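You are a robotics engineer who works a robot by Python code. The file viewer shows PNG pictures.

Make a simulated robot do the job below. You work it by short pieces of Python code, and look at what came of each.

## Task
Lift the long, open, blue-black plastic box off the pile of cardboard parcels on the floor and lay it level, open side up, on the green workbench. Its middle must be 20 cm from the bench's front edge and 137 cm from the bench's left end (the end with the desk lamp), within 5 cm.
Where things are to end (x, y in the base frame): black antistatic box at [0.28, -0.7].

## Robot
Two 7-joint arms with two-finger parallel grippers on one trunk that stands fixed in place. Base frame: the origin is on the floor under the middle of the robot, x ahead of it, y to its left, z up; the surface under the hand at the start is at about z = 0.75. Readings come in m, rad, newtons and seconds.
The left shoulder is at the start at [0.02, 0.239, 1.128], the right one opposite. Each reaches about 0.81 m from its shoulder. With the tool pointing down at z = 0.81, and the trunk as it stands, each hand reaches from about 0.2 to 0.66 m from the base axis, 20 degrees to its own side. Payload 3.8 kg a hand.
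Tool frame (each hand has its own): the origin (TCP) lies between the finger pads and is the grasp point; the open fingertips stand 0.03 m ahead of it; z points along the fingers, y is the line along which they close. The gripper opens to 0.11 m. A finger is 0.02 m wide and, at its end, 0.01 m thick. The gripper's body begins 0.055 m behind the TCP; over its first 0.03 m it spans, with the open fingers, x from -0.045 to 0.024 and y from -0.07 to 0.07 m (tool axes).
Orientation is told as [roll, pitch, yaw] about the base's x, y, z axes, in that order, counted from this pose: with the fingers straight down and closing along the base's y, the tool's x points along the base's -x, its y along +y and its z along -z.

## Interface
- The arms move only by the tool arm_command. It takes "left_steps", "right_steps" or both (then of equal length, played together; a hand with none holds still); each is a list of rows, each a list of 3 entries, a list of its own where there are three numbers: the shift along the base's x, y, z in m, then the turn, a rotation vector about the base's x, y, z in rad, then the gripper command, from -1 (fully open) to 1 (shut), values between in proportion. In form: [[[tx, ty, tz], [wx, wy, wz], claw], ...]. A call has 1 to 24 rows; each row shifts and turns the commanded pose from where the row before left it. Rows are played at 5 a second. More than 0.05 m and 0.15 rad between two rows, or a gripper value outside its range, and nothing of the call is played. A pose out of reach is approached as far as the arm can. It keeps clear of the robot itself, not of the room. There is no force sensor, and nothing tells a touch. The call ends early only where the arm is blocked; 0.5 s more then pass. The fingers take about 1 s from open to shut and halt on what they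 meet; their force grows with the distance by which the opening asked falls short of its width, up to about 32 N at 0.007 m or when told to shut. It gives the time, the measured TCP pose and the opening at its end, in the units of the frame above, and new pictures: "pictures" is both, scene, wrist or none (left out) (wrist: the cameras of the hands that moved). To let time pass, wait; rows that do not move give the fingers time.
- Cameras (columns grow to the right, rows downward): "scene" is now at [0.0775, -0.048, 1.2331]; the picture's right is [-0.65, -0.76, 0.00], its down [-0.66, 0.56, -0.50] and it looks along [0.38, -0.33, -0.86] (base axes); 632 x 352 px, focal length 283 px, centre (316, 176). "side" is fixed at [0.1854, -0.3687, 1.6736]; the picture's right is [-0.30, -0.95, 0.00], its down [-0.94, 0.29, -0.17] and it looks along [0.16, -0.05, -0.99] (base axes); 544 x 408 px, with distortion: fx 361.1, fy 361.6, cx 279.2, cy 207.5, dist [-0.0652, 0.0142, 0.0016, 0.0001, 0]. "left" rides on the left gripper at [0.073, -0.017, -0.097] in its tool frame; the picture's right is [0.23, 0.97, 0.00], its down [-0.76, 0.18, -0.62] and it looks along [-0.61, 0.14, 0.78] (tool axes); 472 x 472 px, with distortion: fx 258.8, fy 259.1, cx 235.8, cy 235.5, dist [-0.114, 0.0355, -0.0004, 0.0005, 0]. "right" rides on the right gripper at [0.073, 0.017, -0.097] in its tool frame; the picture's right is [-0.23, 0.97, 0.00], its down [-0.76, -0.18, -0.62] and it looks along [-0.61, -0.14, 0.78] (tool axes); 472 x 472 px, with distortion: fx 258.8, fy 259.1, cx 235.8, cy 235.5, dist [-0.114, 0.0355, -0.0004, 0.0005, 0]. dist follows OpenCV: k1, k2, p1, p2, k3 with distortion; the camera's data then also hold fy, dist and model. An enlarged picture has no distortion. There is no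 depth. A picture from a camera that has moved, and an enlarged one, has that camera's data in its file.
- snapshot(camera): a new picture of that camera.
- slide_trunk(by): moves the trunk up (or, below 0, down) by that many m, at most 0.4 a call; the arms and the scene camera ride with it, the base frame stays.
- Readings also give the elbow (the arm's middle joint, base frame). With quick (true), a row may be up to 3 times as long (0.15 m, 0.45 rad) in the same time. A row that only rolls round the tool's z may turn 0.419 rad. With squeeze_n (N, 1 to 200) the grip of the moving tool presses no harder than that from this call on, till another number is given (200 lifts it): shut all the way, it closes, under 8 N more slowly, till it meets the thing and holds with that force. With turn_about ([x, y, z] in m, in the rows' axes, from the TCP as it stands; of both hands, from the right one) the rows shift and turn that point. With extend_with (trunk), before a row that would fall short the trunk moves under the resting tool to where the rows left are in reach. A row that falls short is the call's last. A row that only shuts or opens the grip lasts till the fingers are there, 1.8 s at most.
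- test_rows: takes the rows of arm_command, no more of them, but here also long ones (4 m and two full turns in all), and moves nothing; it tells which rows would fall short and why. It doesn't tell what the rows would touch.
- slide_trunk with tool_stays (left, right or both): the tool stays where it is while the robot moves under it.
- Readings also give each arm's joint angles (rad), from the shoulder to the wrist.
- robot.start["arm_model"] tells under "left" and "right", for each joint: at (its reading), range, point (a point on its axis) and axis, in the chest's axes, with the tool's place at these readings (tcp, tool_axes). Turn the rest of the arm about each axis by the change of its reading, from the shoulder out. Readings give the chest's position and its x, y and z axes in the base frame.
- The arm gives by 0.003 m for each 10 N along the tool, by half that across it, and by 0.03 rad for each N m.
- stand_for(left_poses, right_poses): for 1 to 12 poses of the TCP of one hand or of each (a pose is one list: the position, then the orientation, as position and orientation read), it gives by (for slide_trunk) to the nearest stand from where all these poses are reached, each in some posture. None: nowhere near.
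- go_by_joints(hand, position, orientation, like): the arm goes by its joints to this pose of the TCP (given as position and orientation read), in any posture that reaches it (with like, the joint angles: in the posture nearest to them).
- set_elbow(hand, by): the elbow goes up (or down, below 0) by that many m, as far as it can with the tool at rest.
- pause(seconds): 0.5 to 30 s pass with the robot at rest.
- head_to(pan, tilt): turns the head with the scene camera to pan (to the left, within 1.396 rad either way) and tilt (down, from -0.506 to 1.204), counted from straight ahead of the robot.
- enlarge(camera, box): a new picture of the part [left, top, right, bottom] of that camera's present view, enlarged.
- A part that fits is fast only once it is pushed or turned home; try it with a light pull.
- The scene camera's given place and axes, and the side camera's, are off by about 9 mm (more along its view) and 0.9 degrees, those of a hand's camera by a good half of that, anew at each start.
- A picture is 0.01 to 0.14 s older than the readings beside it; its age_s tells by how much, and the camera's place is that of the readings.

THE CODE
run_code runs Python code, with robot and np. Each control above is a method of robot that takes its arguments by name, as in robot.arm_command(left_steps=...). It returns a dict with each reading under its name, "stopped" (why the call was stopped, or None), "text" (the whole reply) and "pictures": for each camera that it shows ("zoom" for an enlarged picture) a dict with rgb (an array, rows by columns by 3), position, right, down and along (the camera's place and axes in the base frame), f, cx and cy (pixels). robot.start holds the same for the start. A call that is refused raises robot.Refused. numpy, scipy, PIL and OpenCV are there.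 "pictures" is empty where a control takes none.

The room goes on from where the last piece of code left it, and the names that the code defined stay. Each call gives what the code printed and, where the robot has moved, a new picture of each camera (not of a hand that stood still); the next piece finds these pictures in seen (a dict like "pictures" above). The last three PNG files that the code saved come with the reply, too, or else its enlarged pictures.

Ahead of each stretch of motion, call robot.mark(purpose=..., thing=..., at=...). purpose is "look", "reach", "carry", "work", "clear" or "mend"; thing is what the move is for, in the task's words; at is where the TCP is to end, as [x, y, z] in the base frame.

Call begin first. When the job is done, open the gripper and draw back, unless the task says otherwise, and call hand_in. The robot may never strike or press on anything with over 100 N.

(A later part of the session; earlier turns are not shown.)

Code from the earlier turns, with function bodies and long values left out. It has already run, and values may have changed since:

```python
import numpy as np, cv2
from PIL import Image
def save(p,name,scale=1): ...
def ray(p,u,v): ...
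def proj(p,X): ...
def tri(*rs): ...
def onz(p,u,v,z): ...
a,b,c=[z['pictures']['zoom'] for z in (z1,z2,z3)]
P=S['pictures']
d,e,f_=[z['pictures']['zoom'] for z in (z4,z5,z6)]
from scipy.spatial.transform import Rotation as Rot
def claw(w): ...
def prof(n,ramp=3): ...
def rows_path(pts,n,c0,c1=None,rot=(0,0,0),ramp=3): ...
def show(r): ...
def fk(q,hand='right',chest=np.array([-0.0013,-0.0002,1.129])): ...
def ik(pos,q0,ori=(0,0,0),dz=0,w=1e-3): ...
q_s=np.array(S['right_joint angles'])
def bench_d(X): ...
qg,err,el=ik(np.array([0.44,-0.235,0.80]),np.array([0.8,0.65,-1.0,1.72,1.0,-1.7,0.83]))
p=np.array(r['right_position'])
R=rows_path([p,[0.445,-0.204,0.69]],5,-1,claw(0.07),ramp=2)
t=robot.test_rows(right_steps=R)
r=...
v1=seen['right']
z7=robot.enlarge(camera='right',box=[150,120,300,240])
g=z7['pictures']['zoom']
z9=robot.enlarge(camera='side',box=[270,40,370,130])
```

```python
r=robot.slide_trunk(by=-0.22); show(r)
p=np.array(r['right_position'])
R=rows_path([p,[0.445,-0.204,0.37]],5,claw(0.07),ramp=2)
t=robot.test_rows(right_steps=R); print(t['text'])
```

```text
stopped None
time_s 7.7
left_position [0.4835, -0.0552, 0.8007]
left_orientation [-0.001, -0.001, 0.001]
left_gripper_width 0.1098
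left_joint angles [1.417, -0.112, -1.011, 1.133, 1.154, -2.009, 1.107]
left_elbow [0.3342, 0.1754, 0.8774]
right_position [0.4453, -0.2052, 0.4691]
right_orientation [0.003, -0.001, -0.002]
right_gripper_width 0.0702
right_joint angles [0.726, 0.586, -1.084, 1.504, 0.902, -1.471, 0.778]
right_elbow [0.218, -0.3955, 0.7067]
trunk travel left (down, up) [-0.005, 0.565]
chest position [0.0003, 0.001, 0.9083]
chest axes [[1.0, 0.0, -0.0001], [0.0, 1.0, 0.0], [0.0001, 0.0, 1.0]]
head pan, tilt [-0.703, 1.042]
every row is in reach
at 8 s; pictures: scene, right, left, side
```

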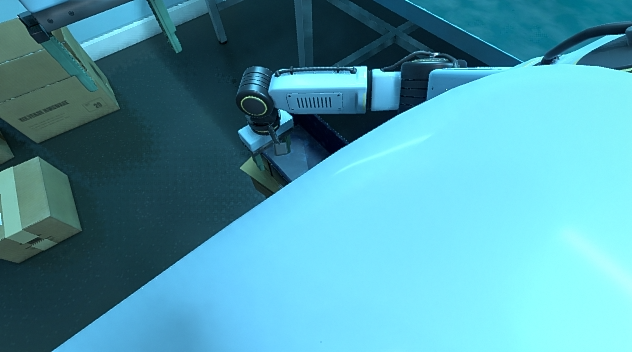

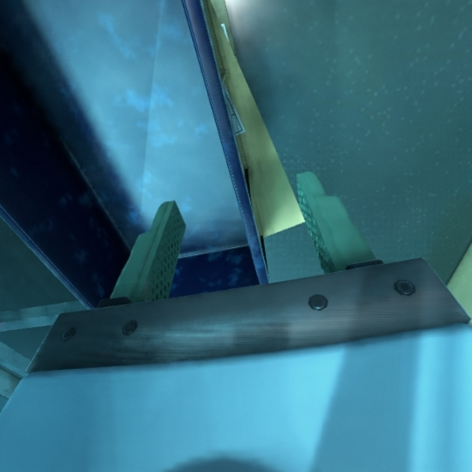

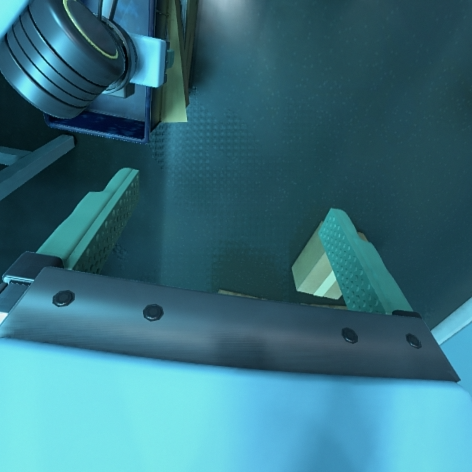

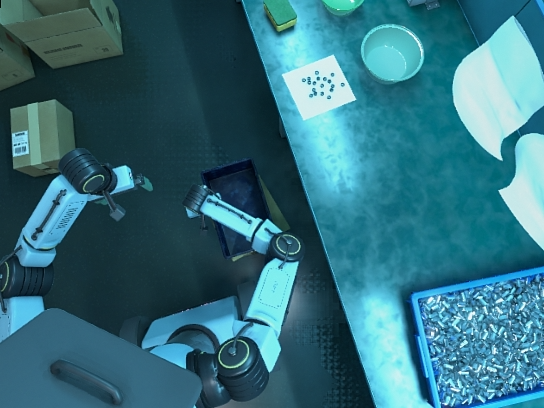

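```python
v2=seen['right']; l2=seen['left']
def overlay(p,segs,name,scale=2):
    im=cv2.resize(np.ascontiguousarray(p['rgb']),None,fx=scale,fy=scale,interpolation=cv2.INTER_CUBIC)
    for A,B in segs:
        X=np.linspace(A,B,25); X=X[(X-p['position'])@p['along']>0.03]
        if len(X)==0: continue
        for u,v in proj(p,X):
            if abs(u)<3000 and abs(v)<3000: cv2.circle(im,(int((u+.5)*scale),int((v+.5)*scale)),1,(255,60,0),-1)
    Image.fromarray(im).save(name)
def rect(x0,x1,y0,y1,z):
    C=[[x0,y0,z],[x1,y0,z],[x1,y1,z],[x0,y1,z]]
    return [(np.array(C[i]),np.array(C[(i+1)%4])) for i in range(4)]
segs=rect(0.279,0.611,-0.399,-0.200,0.403)+rect(0.288,0.602,-0.390,-0.209,0.403)
overlay(v2,segs,'ov.png')
z10=robot.enlarge(camera='left',box=[30,30,200,170]); k_=z10['pictures']['zoom']; overlay(k_,segs,'ov2.png')
print('parcel',tri(ray(g,410,172),ray(v2,304,222),ray(b,343,343),ray(e,399,292),ray(l2,187,121)))
print('corner',tri(ray(g,344,316),ray(e,253,367),ray(l2,150,144)))
```

```text
parcel (array([ 0.5839, -0.1443,  0.2939]), [0.0008, 0.0014, 0.0011, 0.0013, 0.0012])
corner (array([ 0.6112, -0.1993,  0.4029]), [0.0012, 0.0004, 0.0011])
at 8 s; pictures: ov.png, ov2.png
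```

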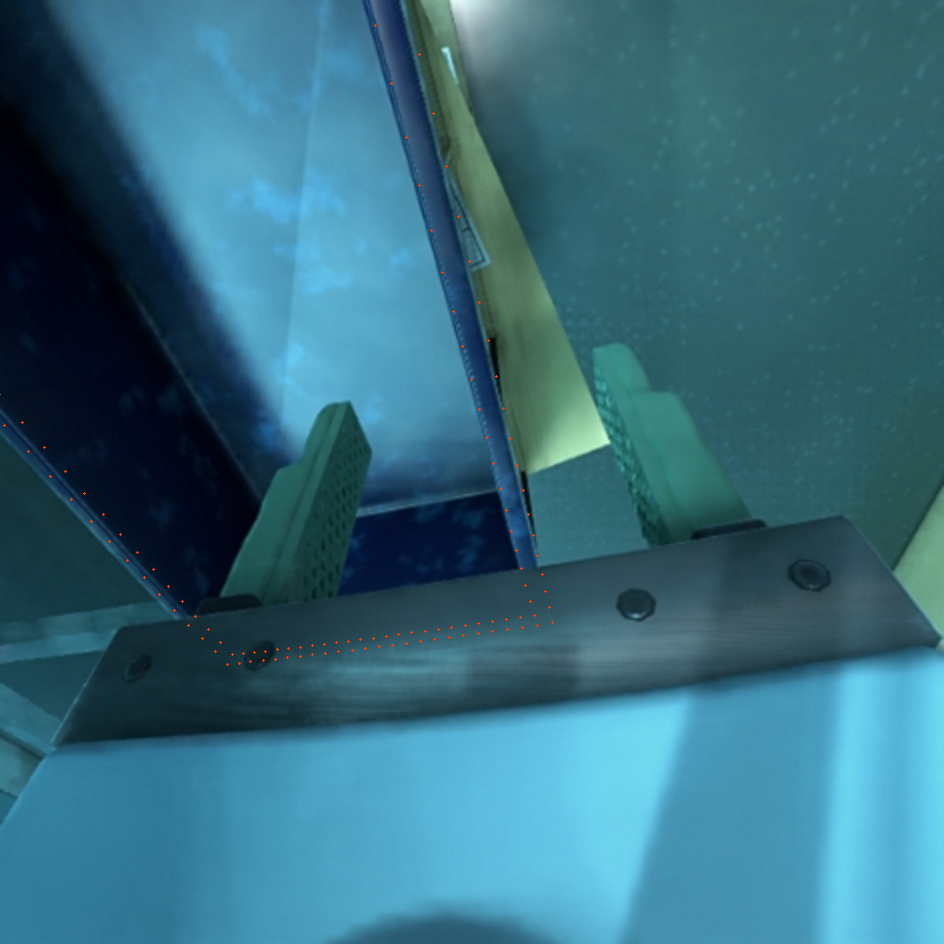

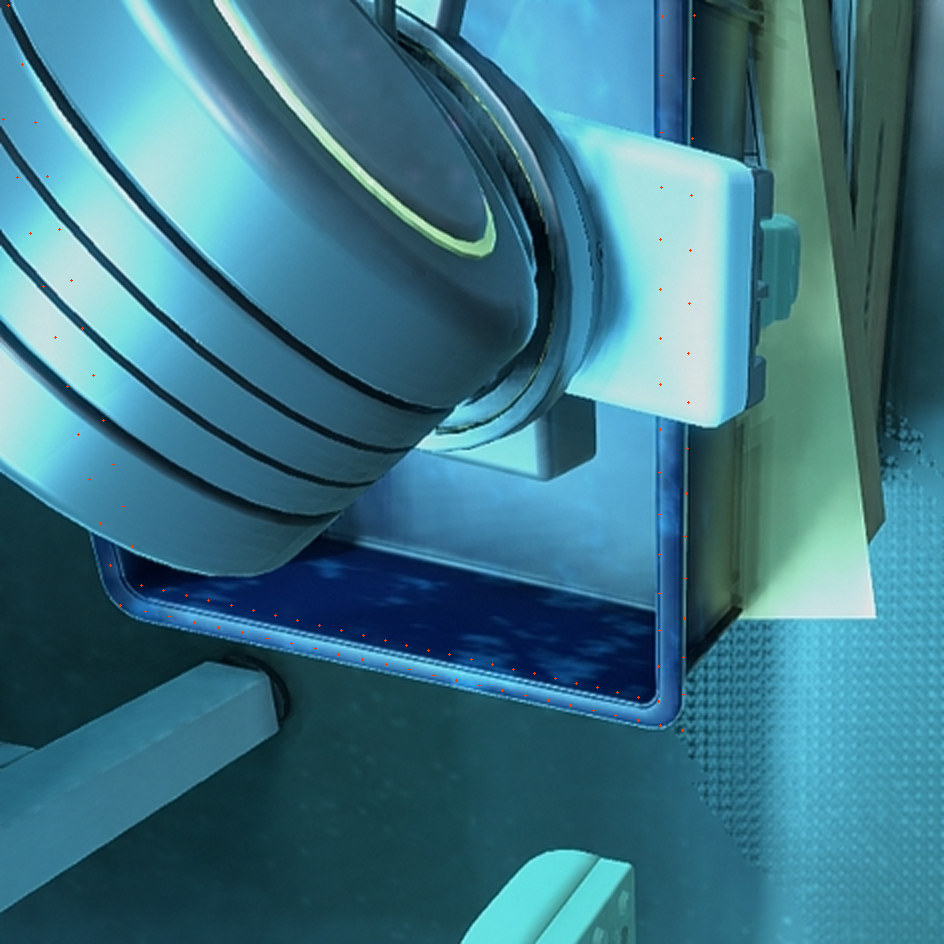

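```python
p=np.array(r['right_position'])
R=rows_path([p,[0.445,-0.2055,0.370]],5,claw(0.07),claw(0.04),ramp=2)
R+=[[[0,0,0],[0,0,0],1.0]]
r=robot.arm_command(right_steps=R); show(r)
```

```text
stopped None
time_s 9.8
left_position [0.4843, -0.055, 0.8006]
left_orientation [-0.001, -0.001, 0.001]
left_gripper_width 0.1098
left_joint angles [1.415, -0.11, -1.011, 1.133, 1.154, -2.009, 1.107]
left_elbow [0.3362, 0.1811, 0.8774]
right_position [0.4428, -0.2053, 0.3685]
right_orientation [-0.003, -0.001, -0.002]
right_gripper_width 0.0088
right_joint angles [0.648, 0.45, -1.122, 1.171, 0.822, -1.241, 0.66]
right_elbow [0.2123, -0.3521, 0.6774]
right joints allow a turn about the tool's z of [3.142, -3.84]
trunk travel left (down, up) [-0.005, 0.565]
chest position [0.0002, 0.001, 0.9082]
chest axes [[1.0, 0.0, 0.0], [0.0, 1.0, 0.0], [0.0, 0.0, 1.0]]
head pan, tilt [-0.703, 1.042]
at 10 s; pictures: scene, right, side
```

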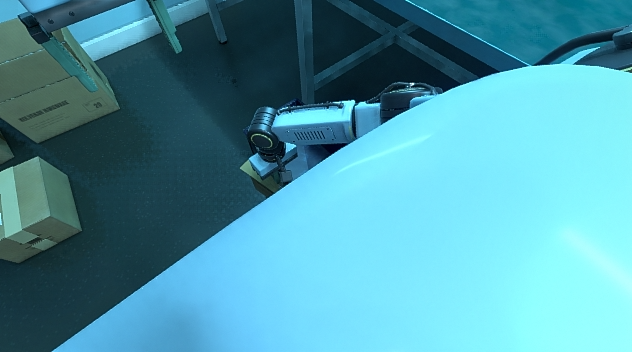

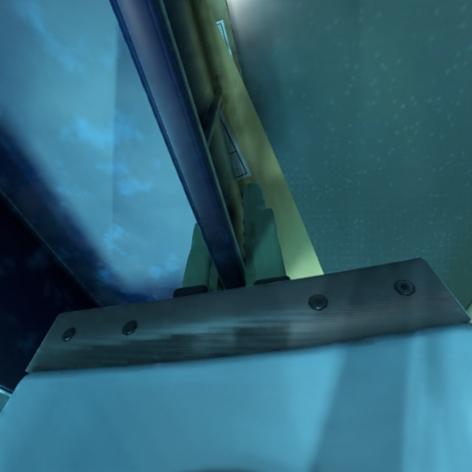

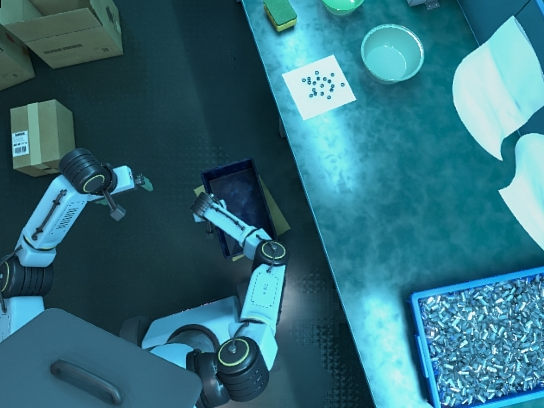

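```python
v3=seen['right']; r_grip=r
robot.mark(purpose='carry',thing='blue-black plastic box',at=[0.28,-0.606,0.826])
p=np.array(r['right_position'])
R=rows_path([p,p+[0,0,0.11]],6,1.0,ramp=3)
r=robot.arm_command(right_steps=R); show(r)
```

```text
stopped None
time_s 11.3
left_position [0.4845, -0.055, 0.8004]
left_orientation [-0.001, 0.001, 0.001]
left_gripper_width 0.1098
left_joint angles [1.415, -0.11, -1.011, 1.133, 1.154, -2.009, 1.107]
left_elbow [0.3362, 0.1811, 0.8774]
right_position [0.4444, -0.2068, 0.4818]
right_orientation [0.008, 0.0, -0.001]
right_gripper_width 0.0091
right_joint angles [0.728, 0.6, -1.065, 1.539, 0.913, -1.499, 0.784]
right_elbow [0.2175, -0.3994, 0.7098]
right joints allow a turn about the tool's z of [3.142, -4.014]
trunk travel left (down, up) [-0.005, 0.565]
chest position [0.0004, 0.0009, 0.9083]
chest axes [[1.0, 0.0, -0.0003], [0.0, 1.0, 0.0001], [0.0003, -0.0001, 1.0]]
head pan, tilt [-0.703, 1.042]
at 11 s; pictures: scene, right, side
```

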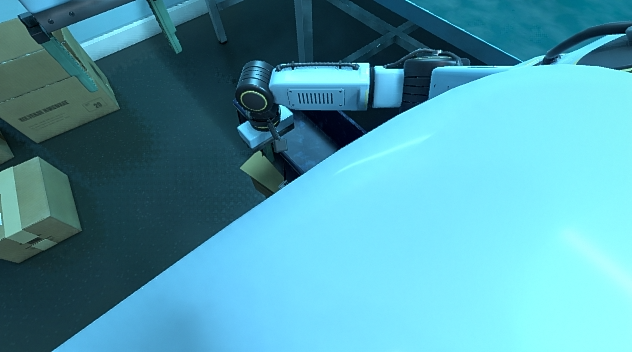

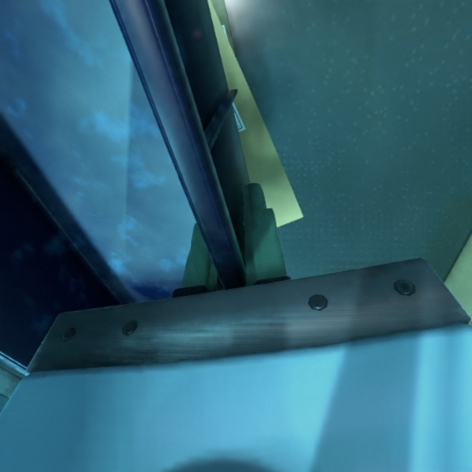

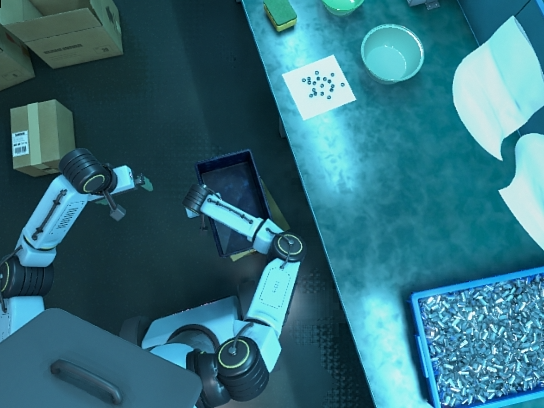

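```python
v4=seen['right']
r=robot.slide_trunk(by=0.4); show(r)
```

```text
stopped None
time_s 16.9
left_position [0.4836, -0.056, 1.1999]
left_orientation [-0.001, 0.001, 0.001]
left_gripper_width 0.1098
left_joint angles [1.414, -0.112, -1.005, 1.134, 1.148, -2.012, 1.105]
left_elbow [0.3363, 0.1795, 1.2734]
right_position [0.4436, -0.2058, 0.8801]
right_orientation [-0.001, 0.002, -0.001]
right_gripper_width 0.009
right_joint angles [0.733, 0.597, -1.072, 1.539, 0.911, -1.506, 0.791]
right_elbow [0.2194, -0.4018, 1.108]
trunk travel left (down, up) [-0.405, 0.165]
chest position [0.0003, 0.0001, 1.3087]
chest axes [[1.0, 0.0, -0.0002], [0.0, 1.0, 0.0002], [0.0002, -0.0002, 1.0]]
head pan, tilt [-0.703, 1.042]
at 17 s; pictures: scene, right, left, side
```

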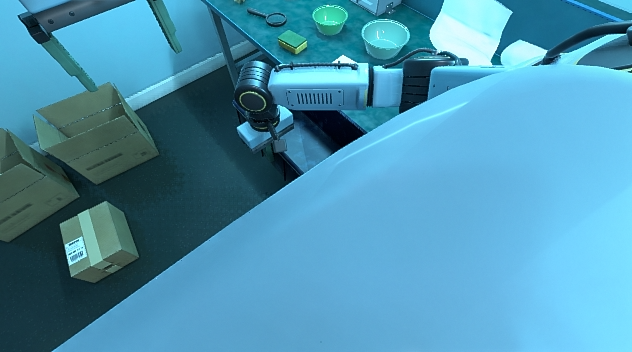

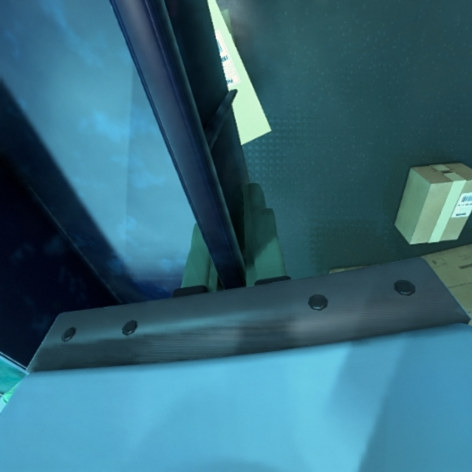

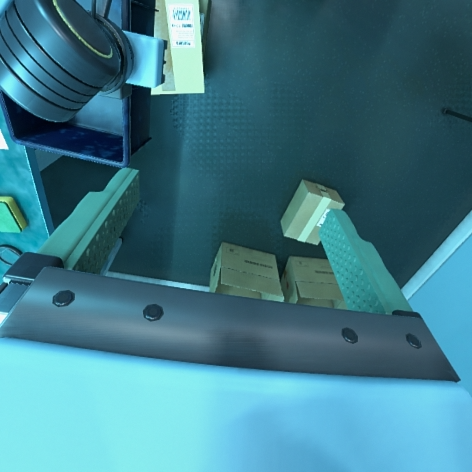

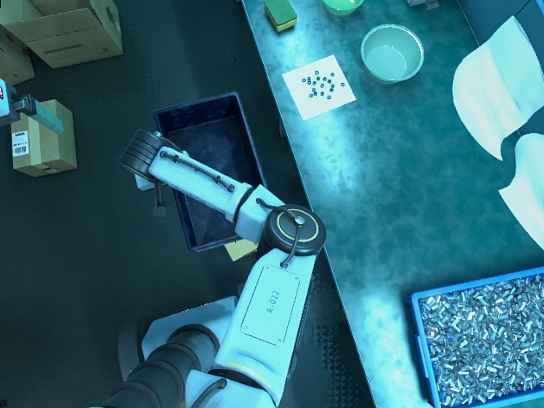

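```python
v5=seen['right']; l5=seen['left']; s5=seen['side']
z11=robot.enlarge(camera='left',box=[0,40,170,190]); m_=z11['pictures']['zoom']
z12=robot.enlarge(camera='side',box=[130,80,300,260]); n_=z12['pictures']['zoom']
# box model: frame at the middle of the gripped rim's top
def boxsegs(o,rv):
    Rm=Rot.from_rotvec(rv).as_matrix()
    sg=rect(-0.166,0.166,-0.194,0.005,0)+rect(-0.160,0.160,-0.188,-0.001,-0.109)
    return [(o+Rm@A,o+Rm@B) for A,B in sg]
o=np.array(r['right_position'])+[0.002,0,0.0345]
sg=boxsegs(o,[0.11,0,0])
overlay(m_,sg,'o1.png'); overlay(n_,sg,'o2.png'); overlay(v5,sg,'o3.png')
```

```text
at 17 s; pictures: o1.png, o2.png, o3.png
```

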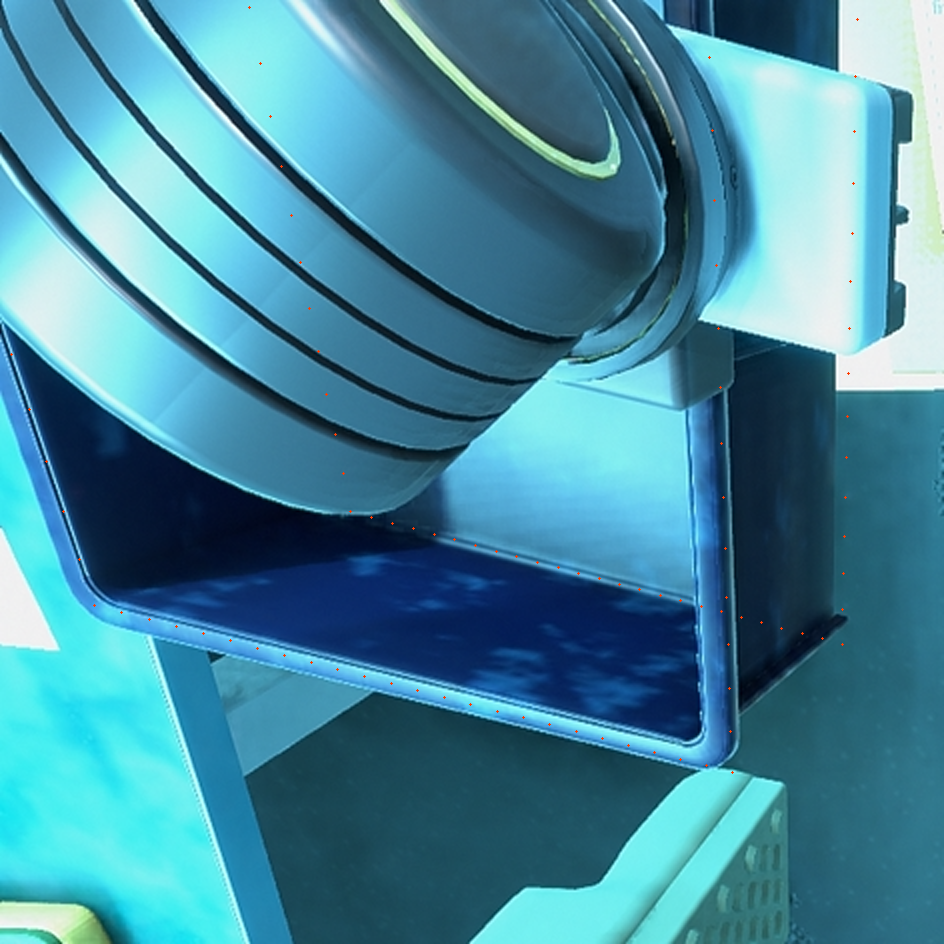

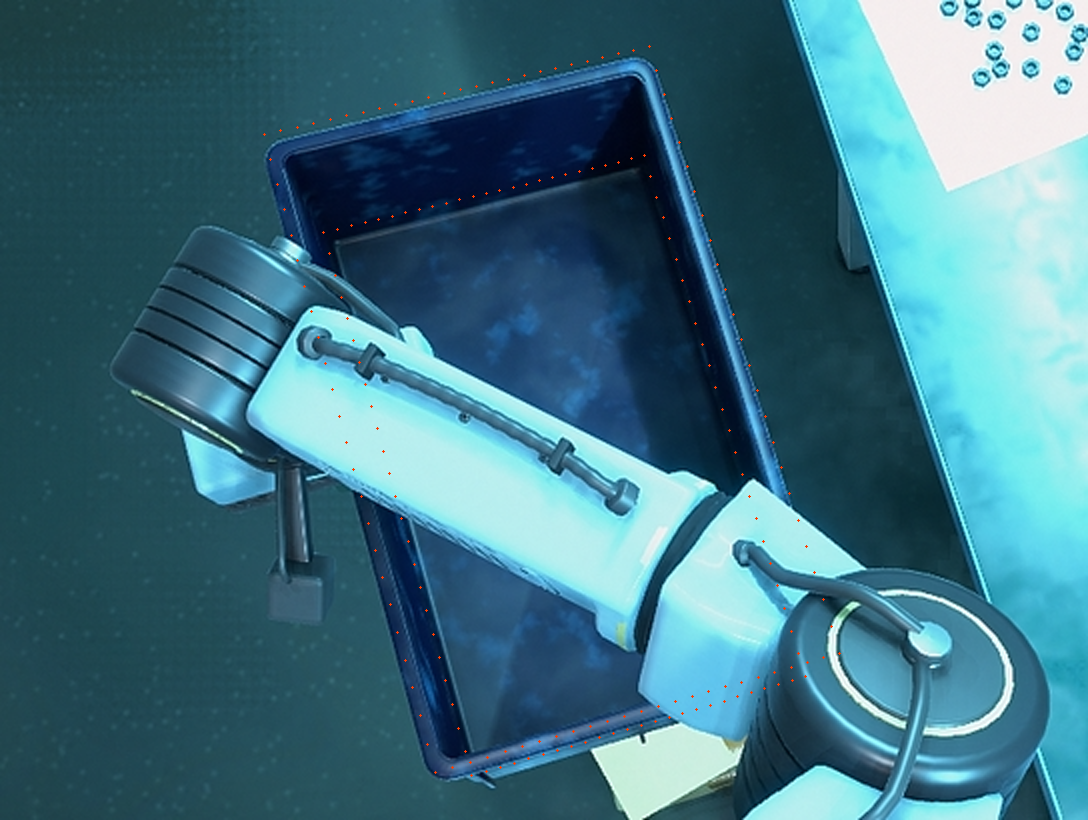

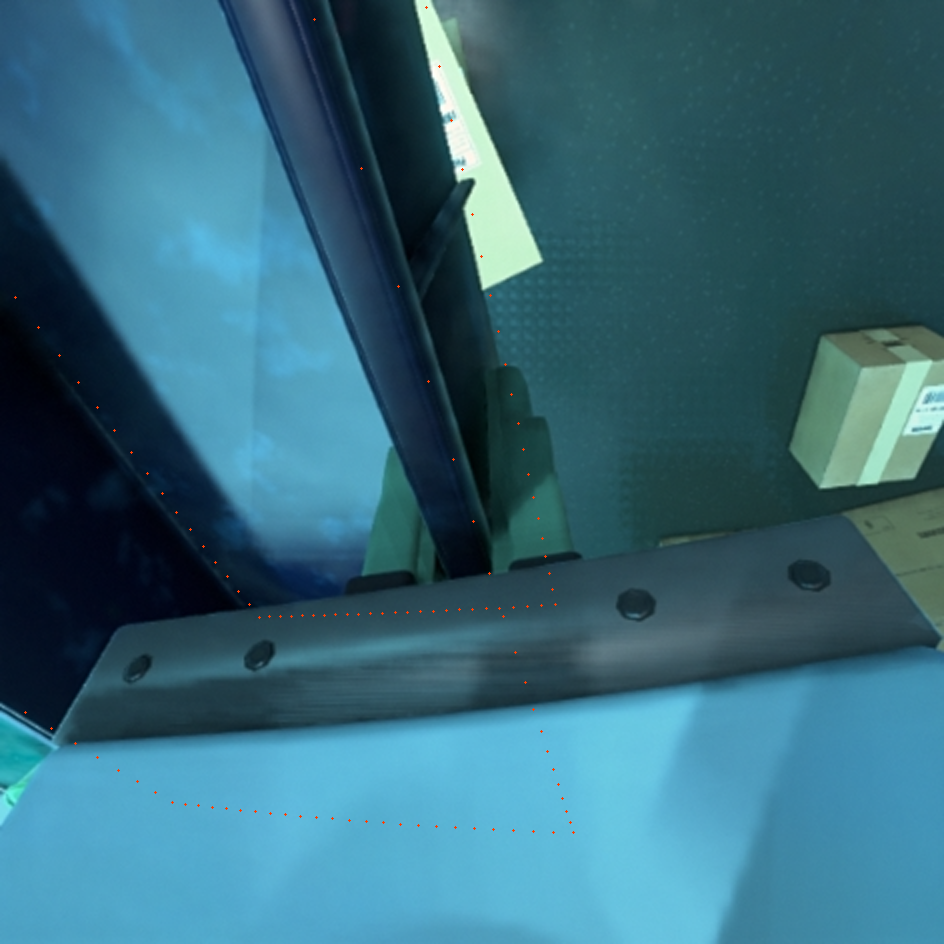

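```python
Xr=onz(v3,221,95,0.294); print('rib bottom at grip',Xr)
og=np.array(r_grip['right_position'])+[0,0,0.0345]
for a_ in (0.07,0.08,0.09,0.1,0.11,0.12):
    o=np.array(r['right_position'])+[0,0,0.0345]
    print(a_,proj(v5,o+Rot.from_rotvec([a_,0,0]).apply(Xr-og)))
print('far corner',tri(ray(m_,41,308),ray(n_,325,27)),'near',tri(ray(m_,370,386),ray(n_,131,73)))
p=np.array(r['right_position'])
ctrl=np.array([p,p+[-0.03,-0.05,0.035],[0.29,-0.60,0.93],[0.279,-0.609,0.85]])
tt=np.linspace(0,1,60)[:,None]
B=(1-tt)**3*ctrl[0]+3*(1-tt)**2*tt*ctrl[1]+3*(1-tt)*tt**2*ctrl[2]+tt**3*ctrl[3]
R=rows_path(B,18,1.0,rot=(-0.10,0,0),ramp=4)
print(p+np.cumsum([x[0] for x in R],0))
t=robot.test_rows(right_steps=R+[[[0,0,-0.027],[0,0,0],1.0]]); print(t['text'])
```

```text
rib bottom at grip [ 0.3965 -0.2042  0.294 ]
0.07 [[229.1853  93.7706]]
0.08 [[230.914   93.3598]]
0.09 [[232.6455  92.9527]]
0.1 [[234.38    92.5492]]
0.11 [[236.1176  92.1493]]
0.12 [[237.8584  91.753 ]]
far corner (array([ 0.6096, -0.3983,  0.8972]), [0.0042, 0.0042]) near (array([ 0.6093, -0.1982,  0.9132]), [0.0024, 0.0024])
[[ 0.4412 -0.2101  0.8827]
 [ 0.4355 -0.2214  0.8874]
 [ 0.427  -0.2402  0.8929]
 [ 0.4157 -0.2668  0.8982]
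 [ 0.4038 -0.2959  0.9023]
 [ 0.3921 -0.3253  0.9052]
 [ 0.3805 -0.3548  0.9071]
 [ 0.369  -0.3843  0.9082]
 [ 0.3576 -0.414   0.9083]
 [ 0.3462 -0.4436  0.9075]
 [ 0.3348 -0.4731  0.9056]
 [ 0.3234 -0.5026  0.9024]
 [ 0.312  -0.5318  0.8975]
 [ 0.3007 -0.5605  0.89  ]
 [ 0.2903 -0.5856  0.8791]
 [ 0.2834 -0.6014  0.8666]
 [ 0.28   -0.6078  0.8553]
 [ 0.279  -0.609   0.85  ]]
every row is in reach
at 17 s; pictures: scene, side
```

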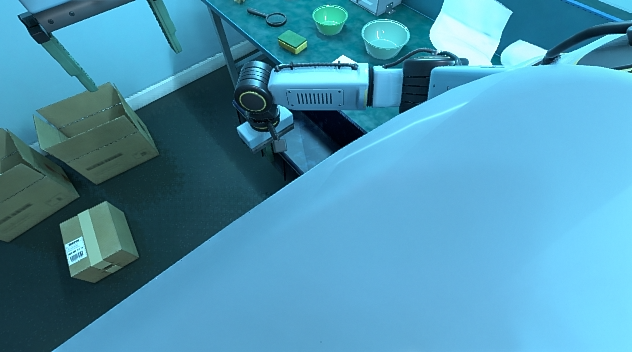

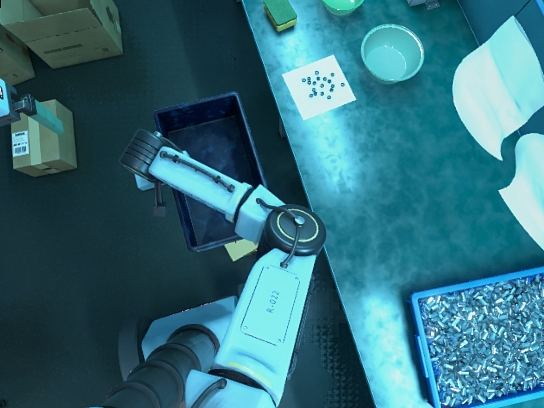

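```python
r=robot.arm_command(right_steps=R); show(r)
```

```text
stopped None
time_s 21.5
left_position [0.4833, -0.055, 1.2]
left_orientation [-0.001, -0.001, 0.001]
left_gripper_width 0.1098
left_joint angles [1.414, -0.112, -1.005, 1.134, 1.148, -2.012, 1.105]
left_elbow [0.3363, 0.1795, 1.2734]
right_position [0.2796, -0.6104, 0.8516]
right_orientation [-0.109, 0.003, 0.002]
right_gripper_width 0.009
right_joint angles [0.265, 1.401, -0.97, 1.405, 1.356, -0.86, 0.058]
right_elbow [0.0591, -0.5547, 1.239]
right joints allow a turn about the tool's z of [2.967, -2.967]
trunk travel left (down, up) [-0.405, 0.165]
chest position [0.0002, -0.0002, 1.3088]
chest axes [[1.0, 0.0, -0.0002], [0.0, 1.0, 0.0004], [0.0002, -0.0004, 1.0]]
head pan, tilt [-0.703, 1.042]
at 22 s; pictures: scene, right, side
```

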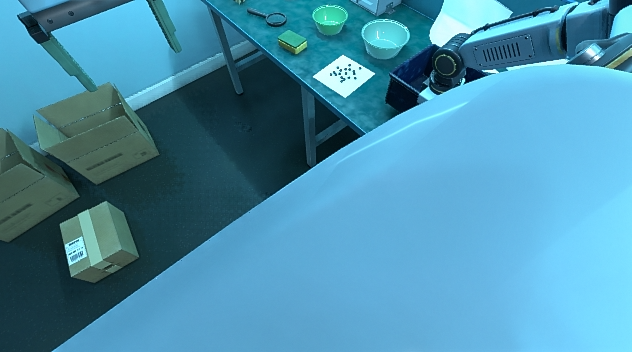

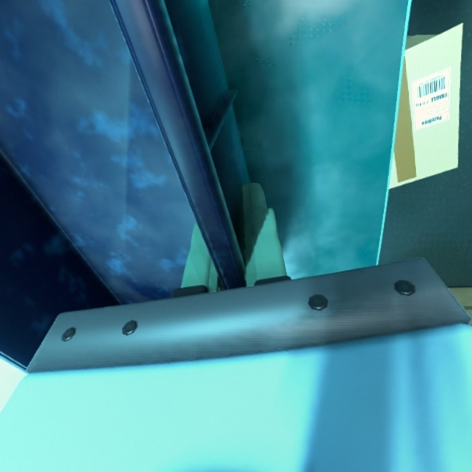

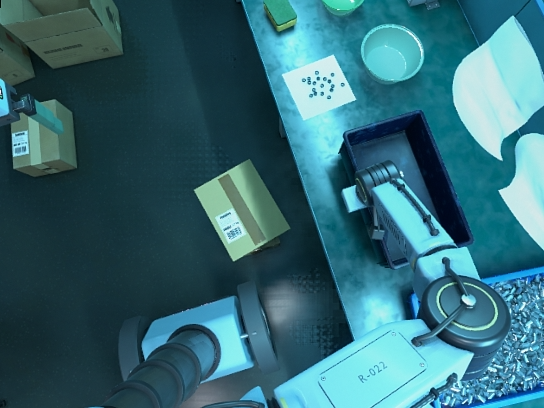

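```python
v6=seen['right']; s6=seen['side']
for z_ in (0.74,0.745,0.75,0.755,0.76):
    print(z_,[onz(v6,*uv,z_)[1].round(4) for uv in ((411,3),(394,133),(378,262))],[onz(P['right'],*uv,z_)[1].round(4) for uv in ((178,3),(215,130),(258,284))])
C=[onz(s6,*uv,0.886) for uv in ((343,132),(421,109),(474,243))]; print(C,(C[0]+C[2])/2)
```

```text
0.74 [np.float64(-0.4971), np.float64(-0.4978), np.float64(-0.496)] [np.float64(-0.4998), np.float64(-0.4982), np.float64(-0.4972)]
0.745 [np.float64(-0.4991), np.float64(-0.4998), np.float64(-0.498)] [np.float64(-0.4991), np.float64(-0.4975), np.float64(-0.4965)]
0.75 [np.float64(-0.5012), np.float64(-0.5019), np.float64(-0.5001)] [np.float64(-0.4983), np.float64(-0.4968), np.float64(-0.4958)]
0.755 [np.float64(-0.5032), np.float64(-0.5039), np.float64(-0.5022)] [np.float64(-0.4976), np.float64(-0.496), np.float64(-0.4951)]
0.76 [np.float64(-0.5053), np.float64(-0.5059), np.float64(-0.5043)] [np.float64(-0.4969), np.float64(-0.4953), np.float64(-0.4944)]
[array([ 0.4387, -0.602 ,  0.886 ]), array([ 0.4393, -0.7983,  0.886 ]), array([ 0.1096, -0.7974,  0.886 ])] [ 0.2741 -0.6997  0.886 ]
at 22 s; pictures: none, as the robot has not moved
```

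```python
p=np.array(r['right_position'])
R=rows_path([p,p+[0,0,0.8225-p[2]]],5,1.0,ramp=3)
r=robot.arm_command(right_steps=R); show(r)
```

```text
stopped None
time_s 22.8
left_position [0.4833, -0.055, 1.2]
left_orientation [-0.001, -0.001, 0.001]
left_gripper_width 0.1098
left_joint angles [1.414, -0.112, -1.005, 1.134, 1.148, -2.012, 1.105]
left_elbow [0.3363, 0.1795, 1.2734]
right_position [0.2797, -0.6101, 0.8215]
right_orientation [-0.109, 0.003, 0.0]
right_gripper_width 0.009
right_joint angles [0.262, 1.323, -0.976, 1.316, 1.332, -0.836, 0.033]
right_elbow [0.0619, -0.547, 1.2122]
right joints allow a turn about the tool's z of [2.967, -2.967]
trunk travel left (down, up) [-0.405, 0.165]
chest position [0.0002, -0.0002, 1.3088]
chest axes [[1.0, 0.0, -0.0002], [0.0, 1.0, 0.0004], [0.0002, -0.0004, 1.0]]
head pan, tilt [-0.703, 1.042]
at 23 s; pictures: scene, right, side
```

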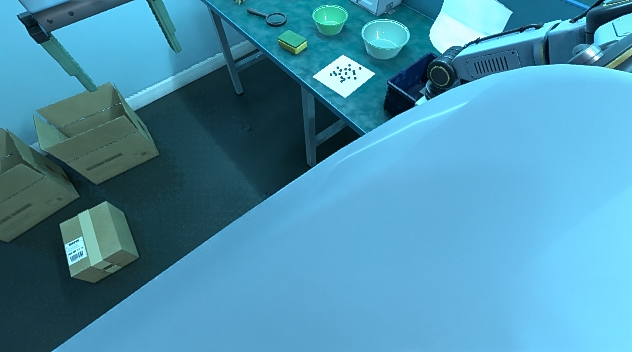

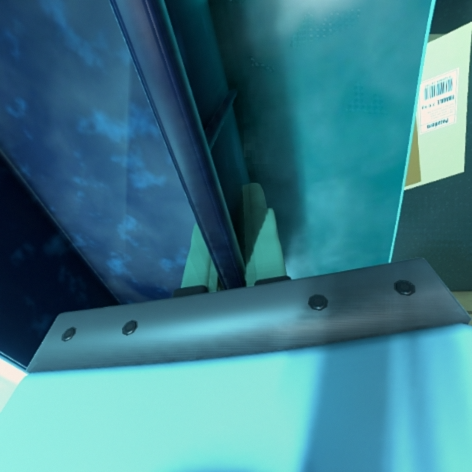

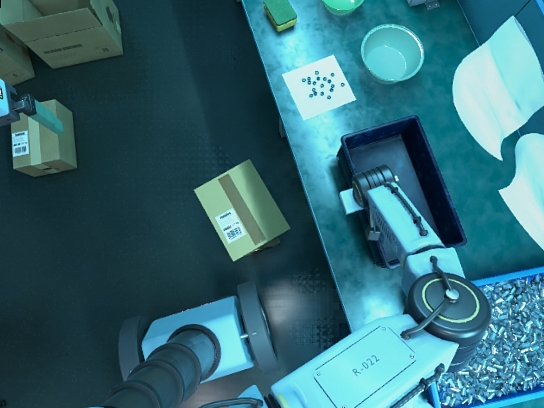

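```python
v7=seen['right']
z13=robot.enlarge(camera='scene',box=[365,60,445,130])
z14=robot.enlarge(camera='right',box=[190,50,290,150])
def edgepts(p,rows,x0,x1):
    gimg=p['rgb'].astype(float)[:,:,1]; out=[]
    for y in rows:
        l=gimg[y-1:y+2,x0:x1].mean(0); x=np.argmax(l-0.5*(np.roll(l,3)+np.roll(l,-3))*(np.arange(len(l))>-1)) 
        w=l[x-1:x+2]; out.append((x0+x+0.5*(w[0]-w[2])/(w[0]-2*w[1]+w[2]),y))
    return out
e6=[edgepts(v6,[y],int(411-y*0.125)-8,int(411-y*0.125)+9)[0] for y in (5,15,25,200,220,240)]
e7=[edgepts(v7,[y],int(435-y*0.17)-8,int(435-y*0.17)+9)[0] for y in (5,15,25,200,220,240)]
print(e6,e7)
for z_ in (0.74,0.745,0.75,0.755):
    print(z_,np.mean([onz(v6,*uv,z_)[1] for uv in e6]).round(4),np.mean([onz(v7,*uv,z_)[1] for uv in e7]).round(4))
for box in ((0,330,40,385),(195,80,240,160),(60,230,130,300)):
    A=cv2.cvtColor(v6['rgb'],cv2.COLOR_RGB2GRAY)[box[1]:box[3],box[0]:box[2]].astype(np.float32)
    Bm=cv2.cvtColor(v7['rgb'],cv2.COLOR_RGB2GRAY)[box[1]:box[3],box[0]:box[2]].astype(np.float32)
    print(box,cv2.phaseCorrelate(A,Bm,cv2.createHanningWindow(A.shape[::-1],cv2.CV_32F)))
```

```text
[(np.float64(408.5469798657718), 5), (np.float64(407.37786259541986), 15), (np.float64(405.76666666666665), 25), (np.float64(385.7893772893773), 200), (np.float64(383.0349794238683), 220), (np.float64(380.11639344262295), 240)] [(np.float64(432.0409836065574), 5), (np.float64(430.16153846153844), 15), (np.float64(428.1744186046512), 25), (np.float64(400.43220338983053), 200), (np.float64(396.87606837606836), 220), (np.float64(393.15384615384613), 240)]
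0.74 -0.4979 -0.4974
0.745 -0.4999 -0.4998
0.75 -0.502 -0.5021
0.755 -0.504 -0.5045
(0, 330, 40, 385) ((-0.05162027866998642, 0.1444998130679096), 0.9084560751914978)
(195, 80, 240, 160) ((0.4089587683560616, -0.06370571833019767), 0.825616691907247)
(60, 230, 130, 300) ((0.04842253369305638, 0.022074219885013235), 1.036205236926491)
at 23 s; pictures: 038_zoom.png, 039_zoom.png
```

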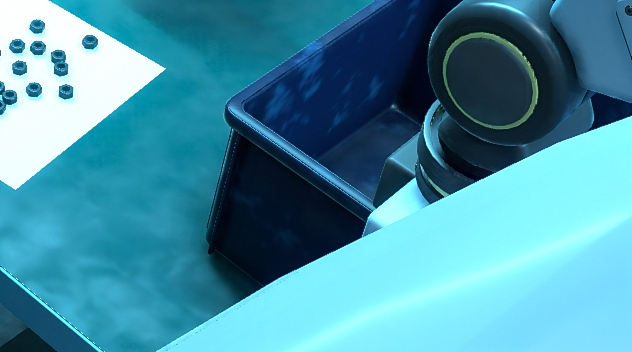

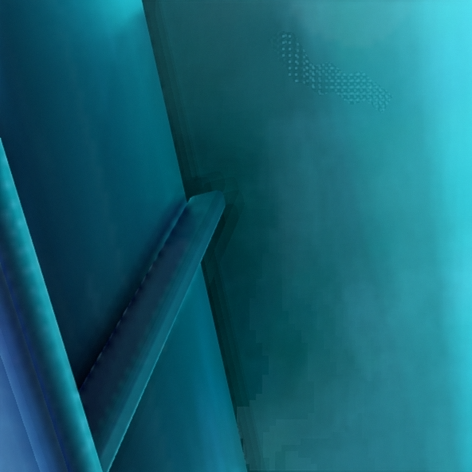

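```python
p=np.array(r['right_position'])
end=p+[0.0,0.07,0.18]
robot.mark(purpose='clear',thing='blue-black plastic box',at=[float(x) for x in end])
ctrl=np.array([p,p+[0,0.004,0.09],p+[0,0.005,0.15],end])
B=(1-tt)**3*ctrl[0]+3*(1-tt)**2*tt*ctrl[1]+3*(1-tt)*tt**2*ctrl[2]+tt**3*ctrl[3]
R=[[[0,0,0],[0,0,0],claw(0.06)]]+rows_path(B,9,claw(0.06),-1.0,rot=(0.105,0,0),ramp=3)
t=robot.test_rows(right_steps=R); print(t['text'])
if 'fall short' not in t['text']:
    r=robot.arm_command(right_steps=R); show(r)
```

```text
every row is in reach
stopped None
time_s 26.3
left_position [0.4832, -0.0546, 1.2001]
left_orientation [-0.001, -0.001, 0.001]
left_gripper_width 0.1098
left_joint angles [1.414, -0.112, -1.005, 1.134, 1.148, -2.014, 1.105]
left_elbow [0.3363, 0.1795, 1.2734]
right_position [0.2801, -0.5403, 1.0029]
right_orientation [0.004, 0.004, -0.001]
right_gripper_width 0.1082
right_joint angles [0.391, 1.747, -0.915, 1.878, 1.583, -1.031, 0.192]
right_elbow [0.0232, -0.5613, 1.3456]
right joints allow a turn about the tool's z of [2.793, -3.142]
trunk travel left (down, up) [-0.405, 0.165]
chest position [-0.0, 0.0003, 1.3085]
chest axes [[1.0, 0.0, 0.0], [0.0, 1.0, 0.0], [0.0, 0.0, 1.0]]
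head pan, tilt [-0.703, 1.042]
at 26 s; pictures: scene, right, side
```

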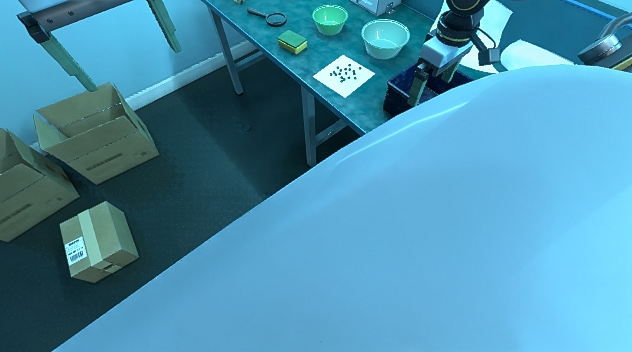

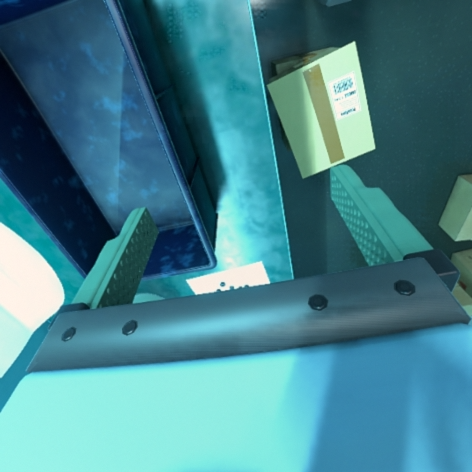

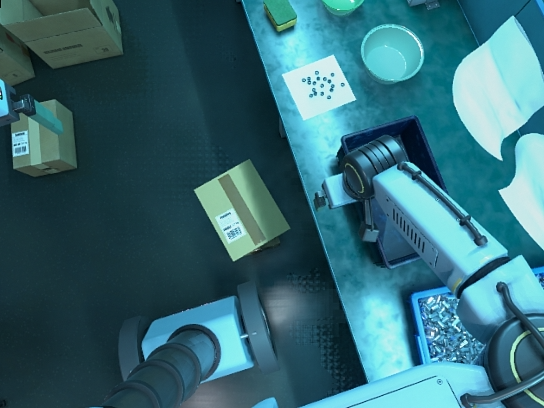

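```python
v8=seen['right']; s8=seen['side']; c8=seen['scene']
sg=rect(0.114,0.446,-0.80,-0.60,0.858)
overlay(v8,sg,'f1.png'); overlay(s8,sg,'f2.png'); overlay(c8,[(np.array([1.65,-0.5,0.75]),np.array([1.65,-1.2,0.75])),(np.array([0.3,-0.5,0.75]),np.array([1.65,-0.5,0.75]))]+sg,'f3.png')
print('corner by hand camera',onz(v8,218,267,0.858))
print('corners by side camera',[onz(s8,*uv,0.858) for uv in ((340,137),(416,115),(388,269))])
print('far bench leg foot',onz(c8,239,94,0))
print('parcel corners now',onz(s8,194,189,0.294),onz(s8,290,228,0.294),'start',onz(P['side'],194,189,0.294),onz(P['side'],290,228,0.294))
```

```text
corner by hand camera [ 0.4398 -0.6009  0.858 ]
corners by side camera [array([ 0.4379, -0.5992,  0.858 ]), array([ 0.4373, -0.7958,  0.858 ]), array([ 0.1126, -0.6015,  0.858 ])]
far bench leg foot [ 1.5597 -0.6019  0.    ]
parcel corners now [ 0.5804 -0.1416  0.294 ] [ 0.322  -0.4548  0.294 ] start [ 0.5804 -0.1416  0.294 ] [ 0.322  -0.4548  0.294 ]
at 26 s; pictures: f1.png, f2.png, f3.png
```

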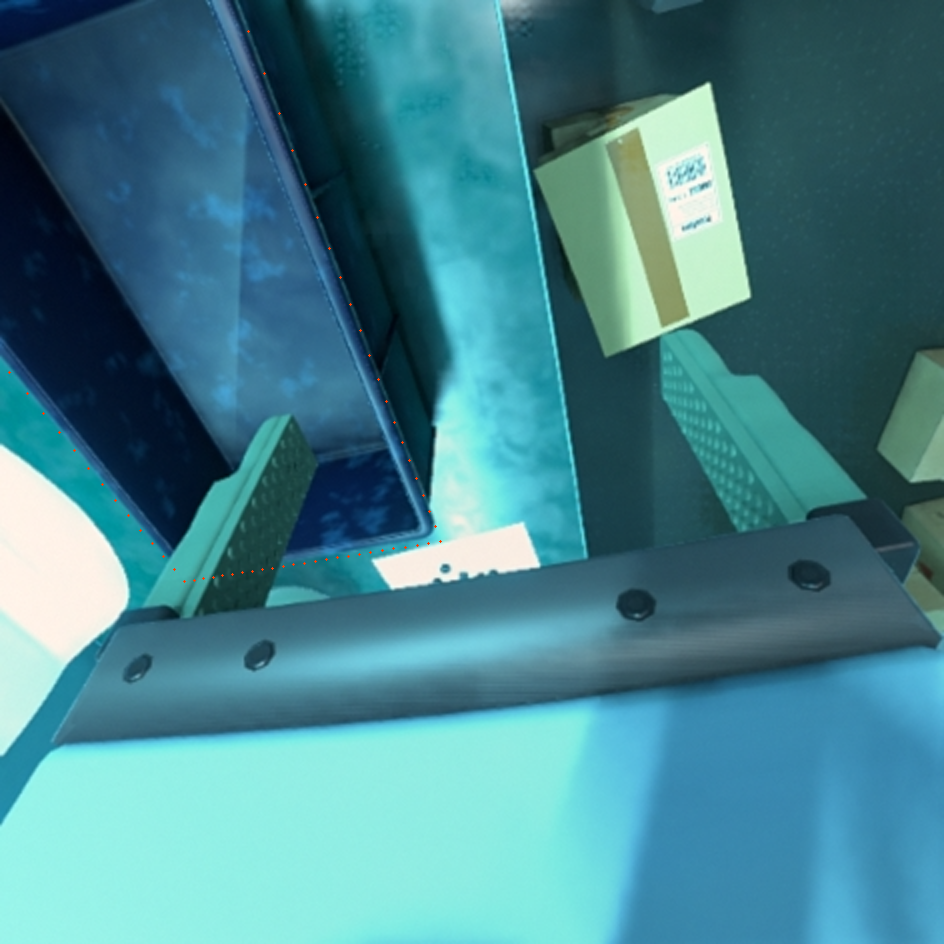

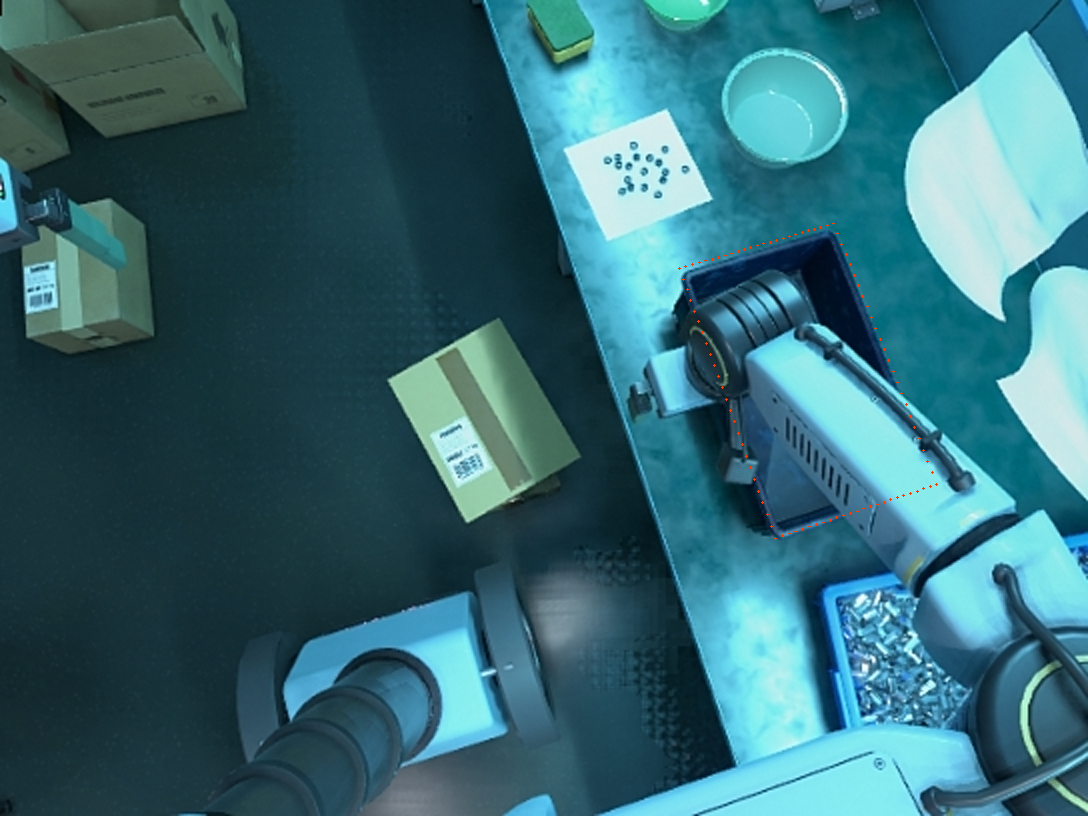

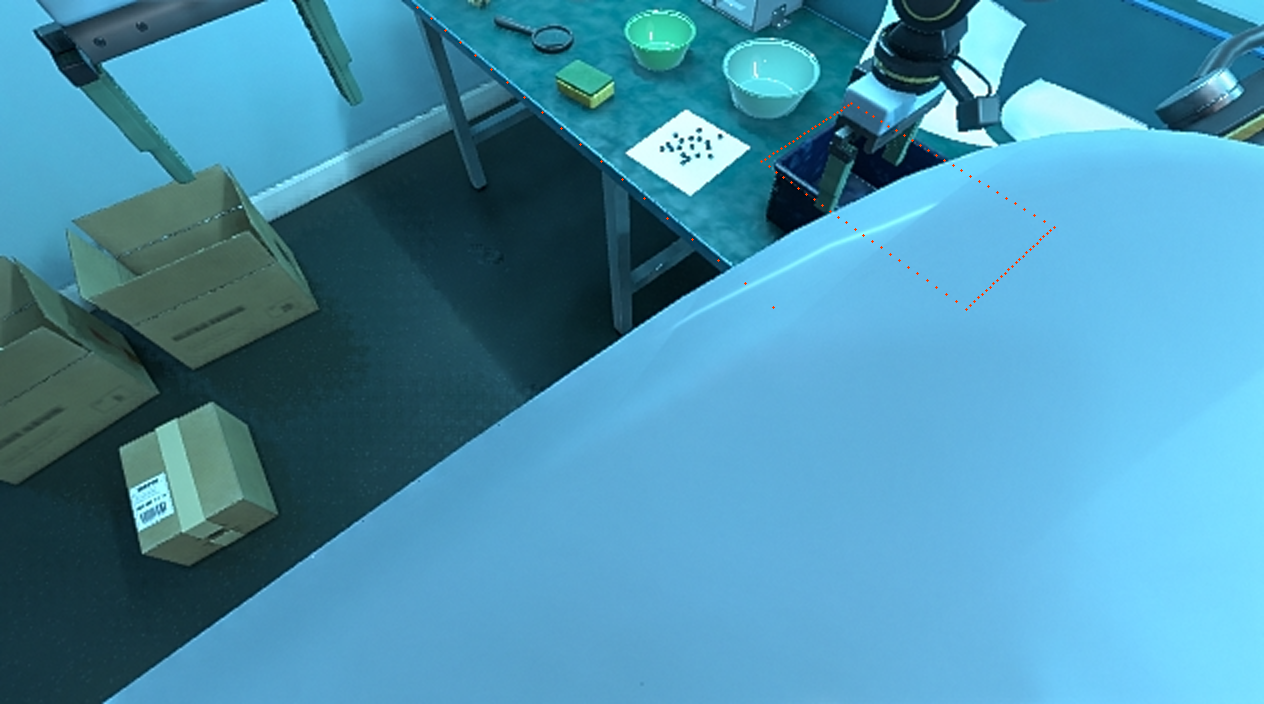

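Request:
hand_in()

```text
Handed in.
```

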